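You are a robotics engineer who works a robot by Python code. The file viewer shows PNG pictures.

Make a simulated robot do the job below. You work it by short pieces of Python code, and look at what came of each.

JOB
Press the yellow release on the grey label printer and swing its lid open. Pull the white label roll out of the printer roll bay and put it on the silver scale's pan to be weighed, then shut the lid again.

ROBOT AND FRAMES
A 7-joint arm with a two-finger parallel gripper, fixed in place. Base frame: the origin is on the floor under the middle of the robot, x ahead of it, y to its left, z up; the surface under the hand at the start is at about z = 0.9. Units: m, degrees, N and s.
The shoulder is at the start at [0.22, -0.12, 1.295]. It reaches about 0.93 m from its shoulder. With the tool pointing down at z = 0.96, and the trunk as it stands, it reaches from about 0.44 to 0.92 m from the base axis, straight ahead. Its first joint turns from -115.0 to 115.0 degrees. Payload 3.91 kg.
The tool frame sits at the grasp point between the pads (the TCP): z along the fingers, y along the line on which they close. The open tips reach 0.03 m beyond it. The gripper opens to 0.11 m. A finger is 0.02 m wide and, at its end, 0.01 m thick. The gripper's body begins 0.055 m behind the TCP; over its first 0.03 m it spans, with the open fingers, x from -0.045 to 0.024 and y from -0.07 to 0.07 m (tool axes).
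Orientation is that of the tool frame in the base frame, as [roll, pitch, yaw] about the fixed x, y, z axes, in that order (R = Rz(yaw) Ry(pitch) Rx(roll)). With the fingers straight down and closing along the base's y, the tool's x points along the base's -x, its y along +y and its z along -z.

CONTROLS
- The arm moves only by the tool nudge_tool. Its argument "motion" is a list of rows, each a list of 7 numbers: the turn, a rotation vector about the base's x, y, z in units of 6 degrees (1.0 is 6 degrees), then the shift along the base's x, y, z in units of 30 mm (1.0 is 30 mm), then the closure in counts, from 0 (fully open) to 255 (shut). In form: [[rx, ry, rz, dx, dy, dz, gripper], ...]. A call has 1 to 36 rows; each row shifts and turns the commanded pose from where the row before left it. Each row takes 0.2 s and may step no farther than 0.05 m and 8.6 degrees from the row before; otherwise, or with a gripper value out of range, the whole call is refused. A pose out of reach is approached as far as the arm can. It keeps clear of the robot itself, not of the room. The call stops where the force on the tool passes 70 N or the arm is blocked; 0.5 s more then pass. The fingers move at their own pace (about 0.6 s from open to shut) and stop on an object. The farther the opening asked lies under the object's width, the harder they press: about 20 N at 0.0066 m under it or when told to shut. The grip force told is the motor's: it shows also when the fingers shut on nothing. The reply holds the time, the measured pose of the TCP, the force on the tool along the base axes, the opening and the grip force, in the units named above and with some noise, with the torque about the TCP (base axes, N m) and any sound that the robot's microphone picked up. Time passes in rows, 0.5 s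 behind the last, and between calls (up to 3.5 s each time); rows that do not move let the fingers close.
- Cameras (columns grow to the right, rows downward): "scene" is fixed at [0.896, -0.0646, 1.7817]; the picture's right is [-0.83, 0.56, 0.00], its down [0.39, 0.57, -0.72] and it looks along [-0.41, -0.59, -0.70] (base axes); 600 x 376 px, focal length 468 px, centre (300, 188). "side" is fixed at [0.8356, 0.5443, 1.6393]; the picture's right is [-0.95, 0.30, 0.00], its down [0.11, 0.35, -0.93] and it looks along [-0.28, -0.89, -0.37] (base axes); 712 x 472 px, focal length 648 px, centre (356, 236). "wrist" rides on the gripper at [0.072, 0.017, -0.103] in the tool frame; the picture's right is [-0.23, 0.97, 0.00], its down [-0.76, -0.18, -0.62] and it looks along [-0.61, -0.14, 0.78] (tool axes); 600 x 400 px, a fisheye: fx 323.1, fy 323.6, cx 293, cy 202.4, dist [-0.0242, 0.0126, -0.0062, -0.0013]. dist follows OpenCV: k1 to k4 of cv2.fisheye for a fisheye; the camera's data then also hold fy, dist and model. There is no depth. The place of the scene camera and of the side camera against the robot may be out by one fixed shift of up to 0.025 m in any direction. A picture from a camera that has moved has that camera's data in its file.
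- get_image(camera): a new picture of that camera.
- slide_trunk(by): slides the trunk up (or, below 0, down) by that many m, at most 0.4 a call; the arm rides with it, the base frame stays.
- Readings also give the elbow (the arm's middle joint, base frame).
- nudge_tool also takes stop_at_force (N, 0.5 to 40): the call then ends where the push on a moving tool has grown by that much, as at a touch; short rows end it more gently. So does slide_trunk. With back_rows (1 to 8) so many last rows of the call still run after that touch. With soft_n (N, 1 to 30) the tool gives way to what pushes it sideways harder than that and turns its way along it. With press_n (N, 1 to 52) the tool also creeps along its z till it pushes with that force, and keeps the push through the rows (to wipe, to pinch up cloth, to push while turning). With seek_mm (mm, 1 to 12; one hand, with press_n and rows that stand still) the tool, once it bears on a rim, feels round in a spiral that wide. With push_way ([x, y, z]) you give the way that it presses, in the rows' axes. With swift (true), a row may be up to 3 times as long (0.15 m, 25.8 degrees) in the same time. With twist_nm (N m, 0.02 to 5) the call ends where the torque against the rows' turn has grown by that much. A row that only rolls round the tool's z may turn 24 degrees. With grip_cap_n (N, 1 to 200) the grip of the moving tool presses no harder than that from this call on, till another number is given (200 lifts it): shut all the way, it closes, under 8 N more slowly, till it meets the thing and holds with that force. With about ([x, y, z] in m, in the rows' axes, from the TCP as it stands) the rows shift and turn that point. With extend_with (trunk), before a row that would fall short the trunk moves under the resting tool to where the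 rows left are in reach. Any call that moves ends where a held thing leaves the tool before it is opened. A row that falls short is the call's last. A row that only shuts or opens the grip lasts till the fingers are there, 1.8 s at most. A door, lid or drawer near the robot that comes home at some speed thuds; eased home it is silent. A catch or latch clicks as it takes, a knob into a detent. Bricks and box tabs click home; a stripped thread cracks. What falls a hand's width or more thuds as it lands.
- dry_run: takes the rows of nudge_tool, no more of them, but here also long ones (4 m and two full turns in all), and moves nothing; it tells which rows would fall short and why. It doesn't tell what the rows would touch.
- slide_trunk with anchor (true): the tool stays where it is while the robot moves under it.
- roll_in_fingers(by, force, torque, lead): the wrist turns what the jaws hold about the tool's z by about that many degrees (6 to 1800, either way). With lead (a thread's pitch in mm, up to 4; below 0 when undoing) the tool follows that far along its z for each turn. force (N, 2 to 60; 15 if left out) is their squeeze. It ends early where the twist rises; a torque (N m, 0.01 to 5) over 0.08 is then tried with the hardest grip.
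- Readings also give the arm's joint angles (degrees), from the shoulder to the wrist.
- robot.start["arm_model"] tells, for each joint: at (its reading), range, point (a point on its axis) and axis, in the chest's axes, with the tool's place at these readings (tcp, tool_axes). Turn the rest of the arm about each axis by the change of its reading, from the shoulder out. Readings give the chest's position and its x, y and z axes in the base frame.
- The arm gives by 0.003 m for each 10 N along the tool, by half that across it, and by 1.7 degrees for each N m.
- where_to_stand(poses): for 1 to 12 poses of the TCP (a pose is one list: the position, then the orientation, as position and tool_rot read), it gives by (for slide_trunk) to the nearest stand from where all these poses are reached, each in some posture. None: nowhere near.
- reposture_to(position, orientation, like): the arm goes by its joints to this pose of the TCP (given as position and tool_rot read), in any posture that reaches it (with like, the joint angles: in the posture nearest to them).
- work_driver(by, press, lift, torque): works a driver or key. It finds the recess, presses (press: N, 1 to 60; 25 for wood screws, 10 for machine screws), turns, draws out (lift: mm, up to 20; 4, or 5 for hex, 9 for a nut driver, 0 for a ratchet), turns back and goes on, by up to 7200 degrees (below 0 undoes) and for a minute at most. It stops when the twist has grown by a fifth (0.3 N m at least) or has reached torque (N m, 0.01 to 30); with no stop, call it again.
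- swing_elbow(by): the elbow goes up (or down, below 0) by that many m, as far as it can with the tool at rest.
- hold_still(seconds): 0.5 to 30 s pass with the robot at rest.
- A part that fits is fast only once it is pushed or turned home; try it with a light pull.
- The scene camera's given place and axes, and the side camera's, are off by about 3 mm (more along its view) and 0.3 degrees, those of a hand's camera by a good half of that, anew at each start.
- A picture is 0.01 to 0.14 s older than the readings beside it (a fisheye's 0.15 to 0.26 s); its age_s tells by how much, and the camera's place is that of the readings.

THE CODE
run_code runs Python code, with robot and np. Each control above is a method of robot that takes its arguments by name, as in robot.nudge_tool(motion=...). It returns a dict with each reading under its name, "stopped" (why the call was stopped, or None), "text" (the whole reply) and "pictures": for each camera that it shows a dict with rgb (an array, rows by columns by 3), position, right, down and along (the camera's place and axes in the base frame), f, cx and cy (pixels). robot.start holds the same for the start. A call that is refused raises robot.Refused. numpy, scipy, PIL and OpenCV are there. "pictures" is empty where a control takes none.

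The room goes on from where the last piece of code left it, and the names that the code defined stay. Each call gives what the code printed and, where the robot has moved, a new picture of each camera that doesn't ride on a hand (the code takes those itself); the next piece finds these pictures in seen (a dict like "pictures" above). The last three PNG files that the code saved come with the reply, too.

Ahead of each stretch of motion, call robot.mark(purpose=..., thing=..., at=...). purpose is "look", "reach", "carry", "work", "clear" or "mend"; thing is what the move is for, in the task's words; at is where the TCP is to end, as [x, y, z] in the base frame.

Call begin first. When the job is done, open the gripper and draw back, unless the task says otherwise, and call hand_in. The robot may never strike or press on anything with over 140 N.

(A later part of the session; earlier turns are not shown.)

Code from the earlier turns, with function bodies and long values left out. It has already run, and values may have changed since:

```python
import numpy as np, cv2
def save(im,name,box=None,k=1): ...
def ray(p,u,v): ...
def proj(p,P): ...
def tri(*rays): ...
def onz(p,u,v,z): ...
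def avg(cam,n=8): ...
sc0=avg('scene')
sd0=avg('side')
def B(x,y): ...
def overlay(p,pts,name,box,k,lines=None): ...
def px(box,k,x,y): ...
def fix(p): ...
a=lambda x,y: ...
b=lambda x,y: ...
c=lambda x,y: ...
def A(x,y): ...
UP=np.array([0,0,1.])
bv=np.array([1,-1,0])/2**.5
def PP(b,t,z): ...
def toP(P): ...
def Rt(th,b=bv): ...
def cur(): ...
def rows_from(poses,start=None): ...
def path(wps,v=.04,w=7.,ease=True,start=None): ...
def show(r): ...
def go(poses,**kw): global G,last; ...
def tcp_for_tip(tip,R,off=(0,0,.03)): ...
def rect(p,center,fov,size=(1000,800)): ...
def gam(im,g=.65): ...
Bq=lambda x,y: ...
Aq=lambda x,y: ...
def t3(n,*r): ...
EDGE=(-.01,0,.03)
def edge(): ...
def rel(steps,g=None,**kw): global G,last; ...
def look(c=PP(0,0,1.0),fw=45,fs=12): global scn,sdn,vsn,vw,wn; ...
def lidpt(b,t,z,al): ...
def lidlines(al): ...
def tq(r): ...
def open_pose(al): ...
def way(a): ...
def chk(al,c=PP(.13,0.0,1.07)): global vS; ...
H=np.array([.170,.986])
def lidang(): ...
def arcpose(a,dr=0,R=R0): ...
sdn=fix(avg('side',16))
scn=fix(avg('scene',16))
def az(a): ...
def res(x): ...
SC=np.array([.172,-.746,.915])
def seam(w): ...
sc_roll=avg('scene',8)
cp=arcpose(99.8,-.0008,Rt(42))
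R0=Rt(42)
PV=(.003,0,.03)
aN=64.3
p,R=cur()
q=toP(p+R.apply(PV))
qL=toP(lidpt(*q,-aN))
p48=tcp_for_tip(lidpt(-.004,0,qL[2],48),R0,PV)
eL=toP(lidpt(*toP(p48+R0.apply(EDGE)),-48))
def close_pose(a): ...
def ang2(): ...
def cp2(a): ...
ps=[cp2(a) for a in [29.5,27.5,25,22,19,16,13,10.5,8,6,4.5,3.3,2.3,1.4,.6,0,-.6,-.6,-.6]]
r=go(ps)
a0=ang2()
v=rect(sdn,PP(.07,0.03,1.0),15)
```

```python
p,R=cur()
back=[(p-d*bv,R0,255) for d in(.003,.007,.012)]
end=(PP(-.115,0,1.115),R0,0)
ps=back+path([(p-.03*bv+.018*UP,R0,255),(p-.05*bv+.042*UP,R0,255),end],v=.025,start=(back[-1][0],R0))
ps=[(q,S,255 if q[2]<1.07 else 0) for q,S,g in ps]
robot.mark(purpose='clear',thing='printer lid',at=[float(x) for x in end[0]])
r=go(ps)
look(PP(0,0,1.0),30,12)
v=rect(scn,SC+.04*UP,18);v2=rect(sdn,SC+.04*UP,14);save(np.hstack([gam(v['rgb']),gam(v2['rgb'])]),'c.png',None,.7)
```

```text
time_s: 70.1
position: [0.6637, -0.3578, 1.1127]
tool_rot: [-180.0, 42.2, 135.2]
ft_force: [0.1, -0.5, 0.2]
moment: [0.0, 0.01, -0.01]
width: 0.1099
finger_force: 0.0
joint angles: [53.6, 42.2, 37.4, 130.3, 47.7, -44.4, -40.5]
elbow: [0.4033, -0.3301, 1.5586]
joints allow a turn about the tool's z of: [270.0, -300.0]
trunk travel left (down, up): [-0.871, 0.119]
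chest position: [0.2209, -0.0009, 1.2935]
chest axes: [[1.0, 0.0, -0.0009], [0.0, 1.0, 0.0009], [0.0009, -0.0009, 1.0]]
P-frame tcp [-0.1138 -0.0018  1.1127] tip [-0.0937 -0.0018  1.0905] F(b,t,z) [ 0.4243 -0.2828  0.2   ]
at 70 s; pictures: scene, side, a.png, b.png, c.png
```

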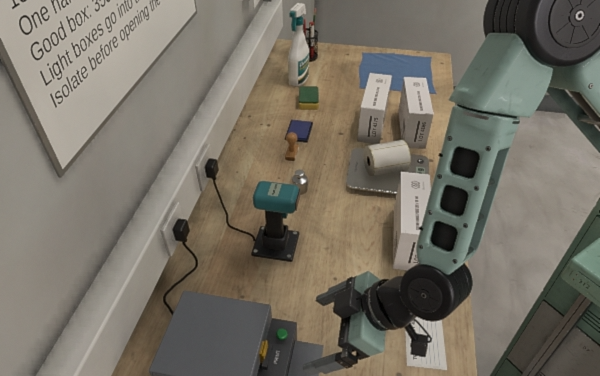

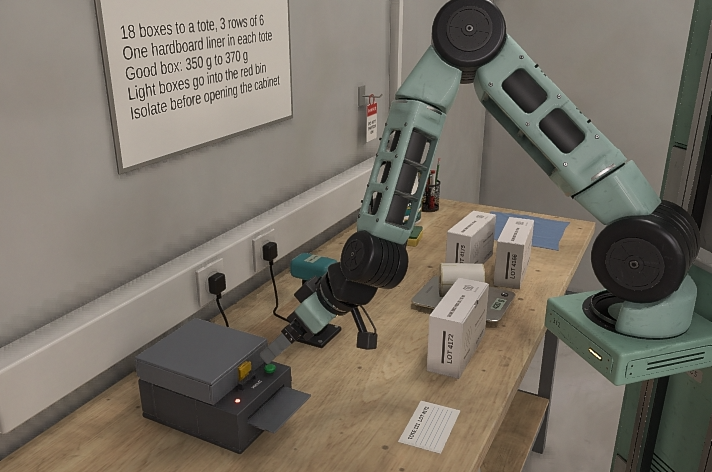

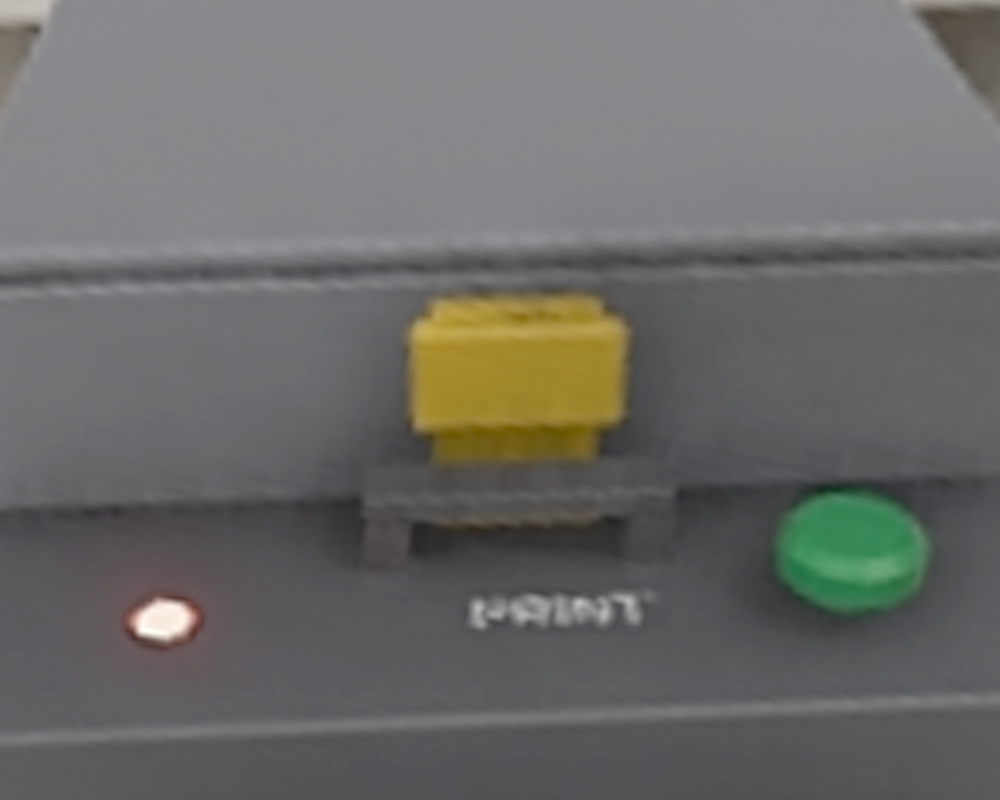

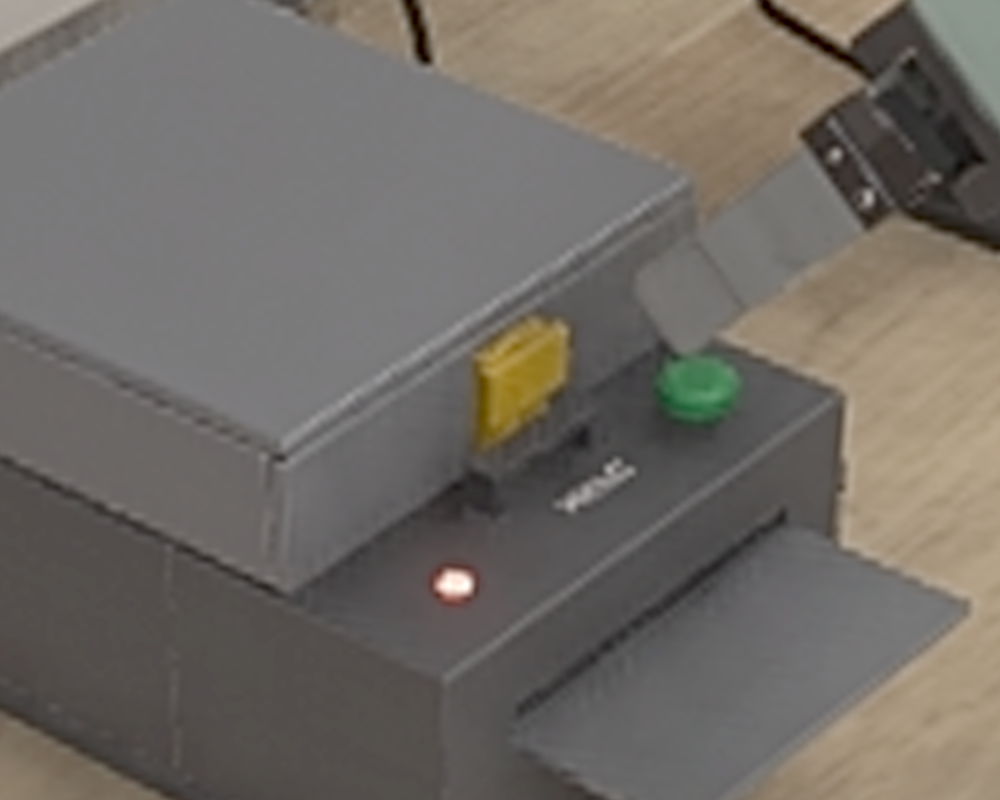

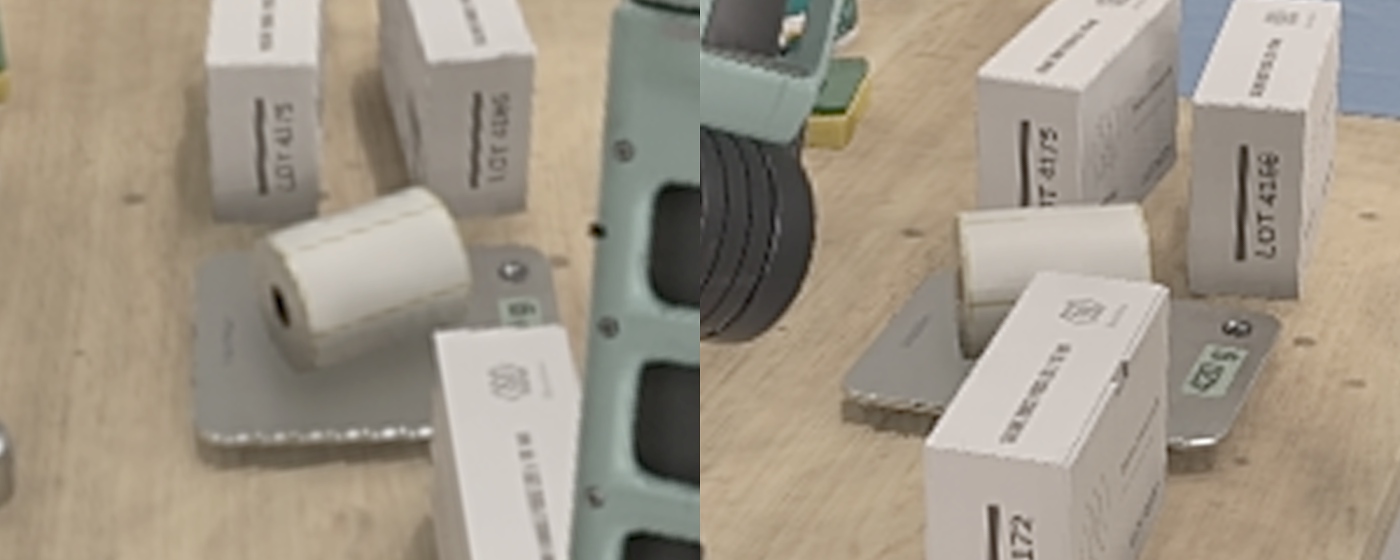

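```python
c1=sc_roll['rgb'][125:200,345:435];c2=scn['rgb'][125:200,345:435]
save(np.hstack([c1,c2,np.clip(np.abs(c1.astype(int)-c2)*4,0,255).astype(np.uint8)]),'a.png',None,5)
save(np.clip(np.abs(sd0['rgb'].astype(int)-sdn['rgb'])*4,0,255).astype(np.uint8),'b.png',None,1.6)
save(np.clip(np.abs(sc0['rgb'].astype(int)-scn['rgb'])*4,0,255).astype(np.uint8),'c.png',None,1.6)
```

```text
at 70 s; pictures: a.png, b.png, c.png
```

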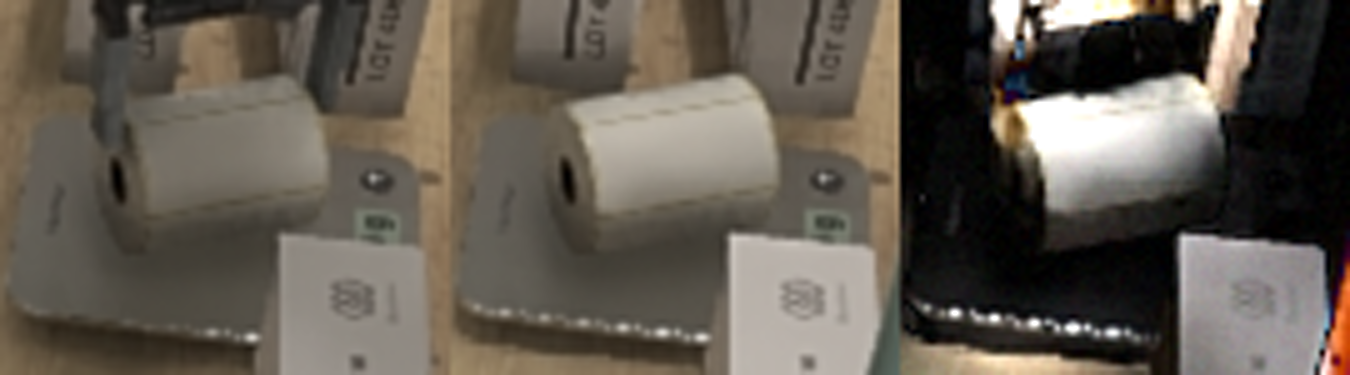

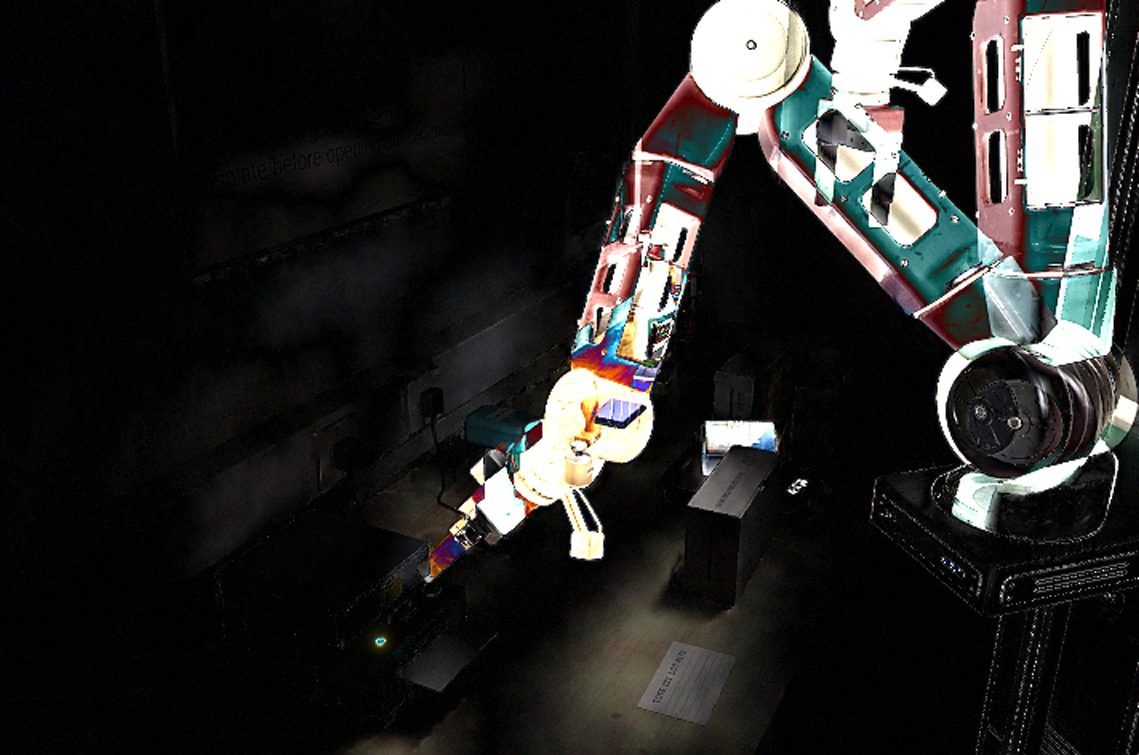

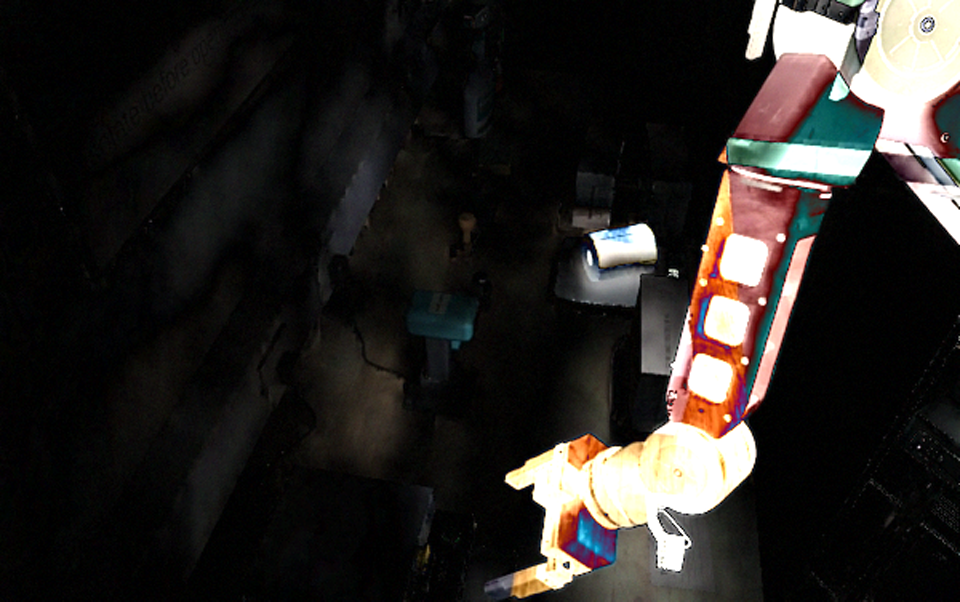

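Request:
hand_in()

```text
Handed in.
```

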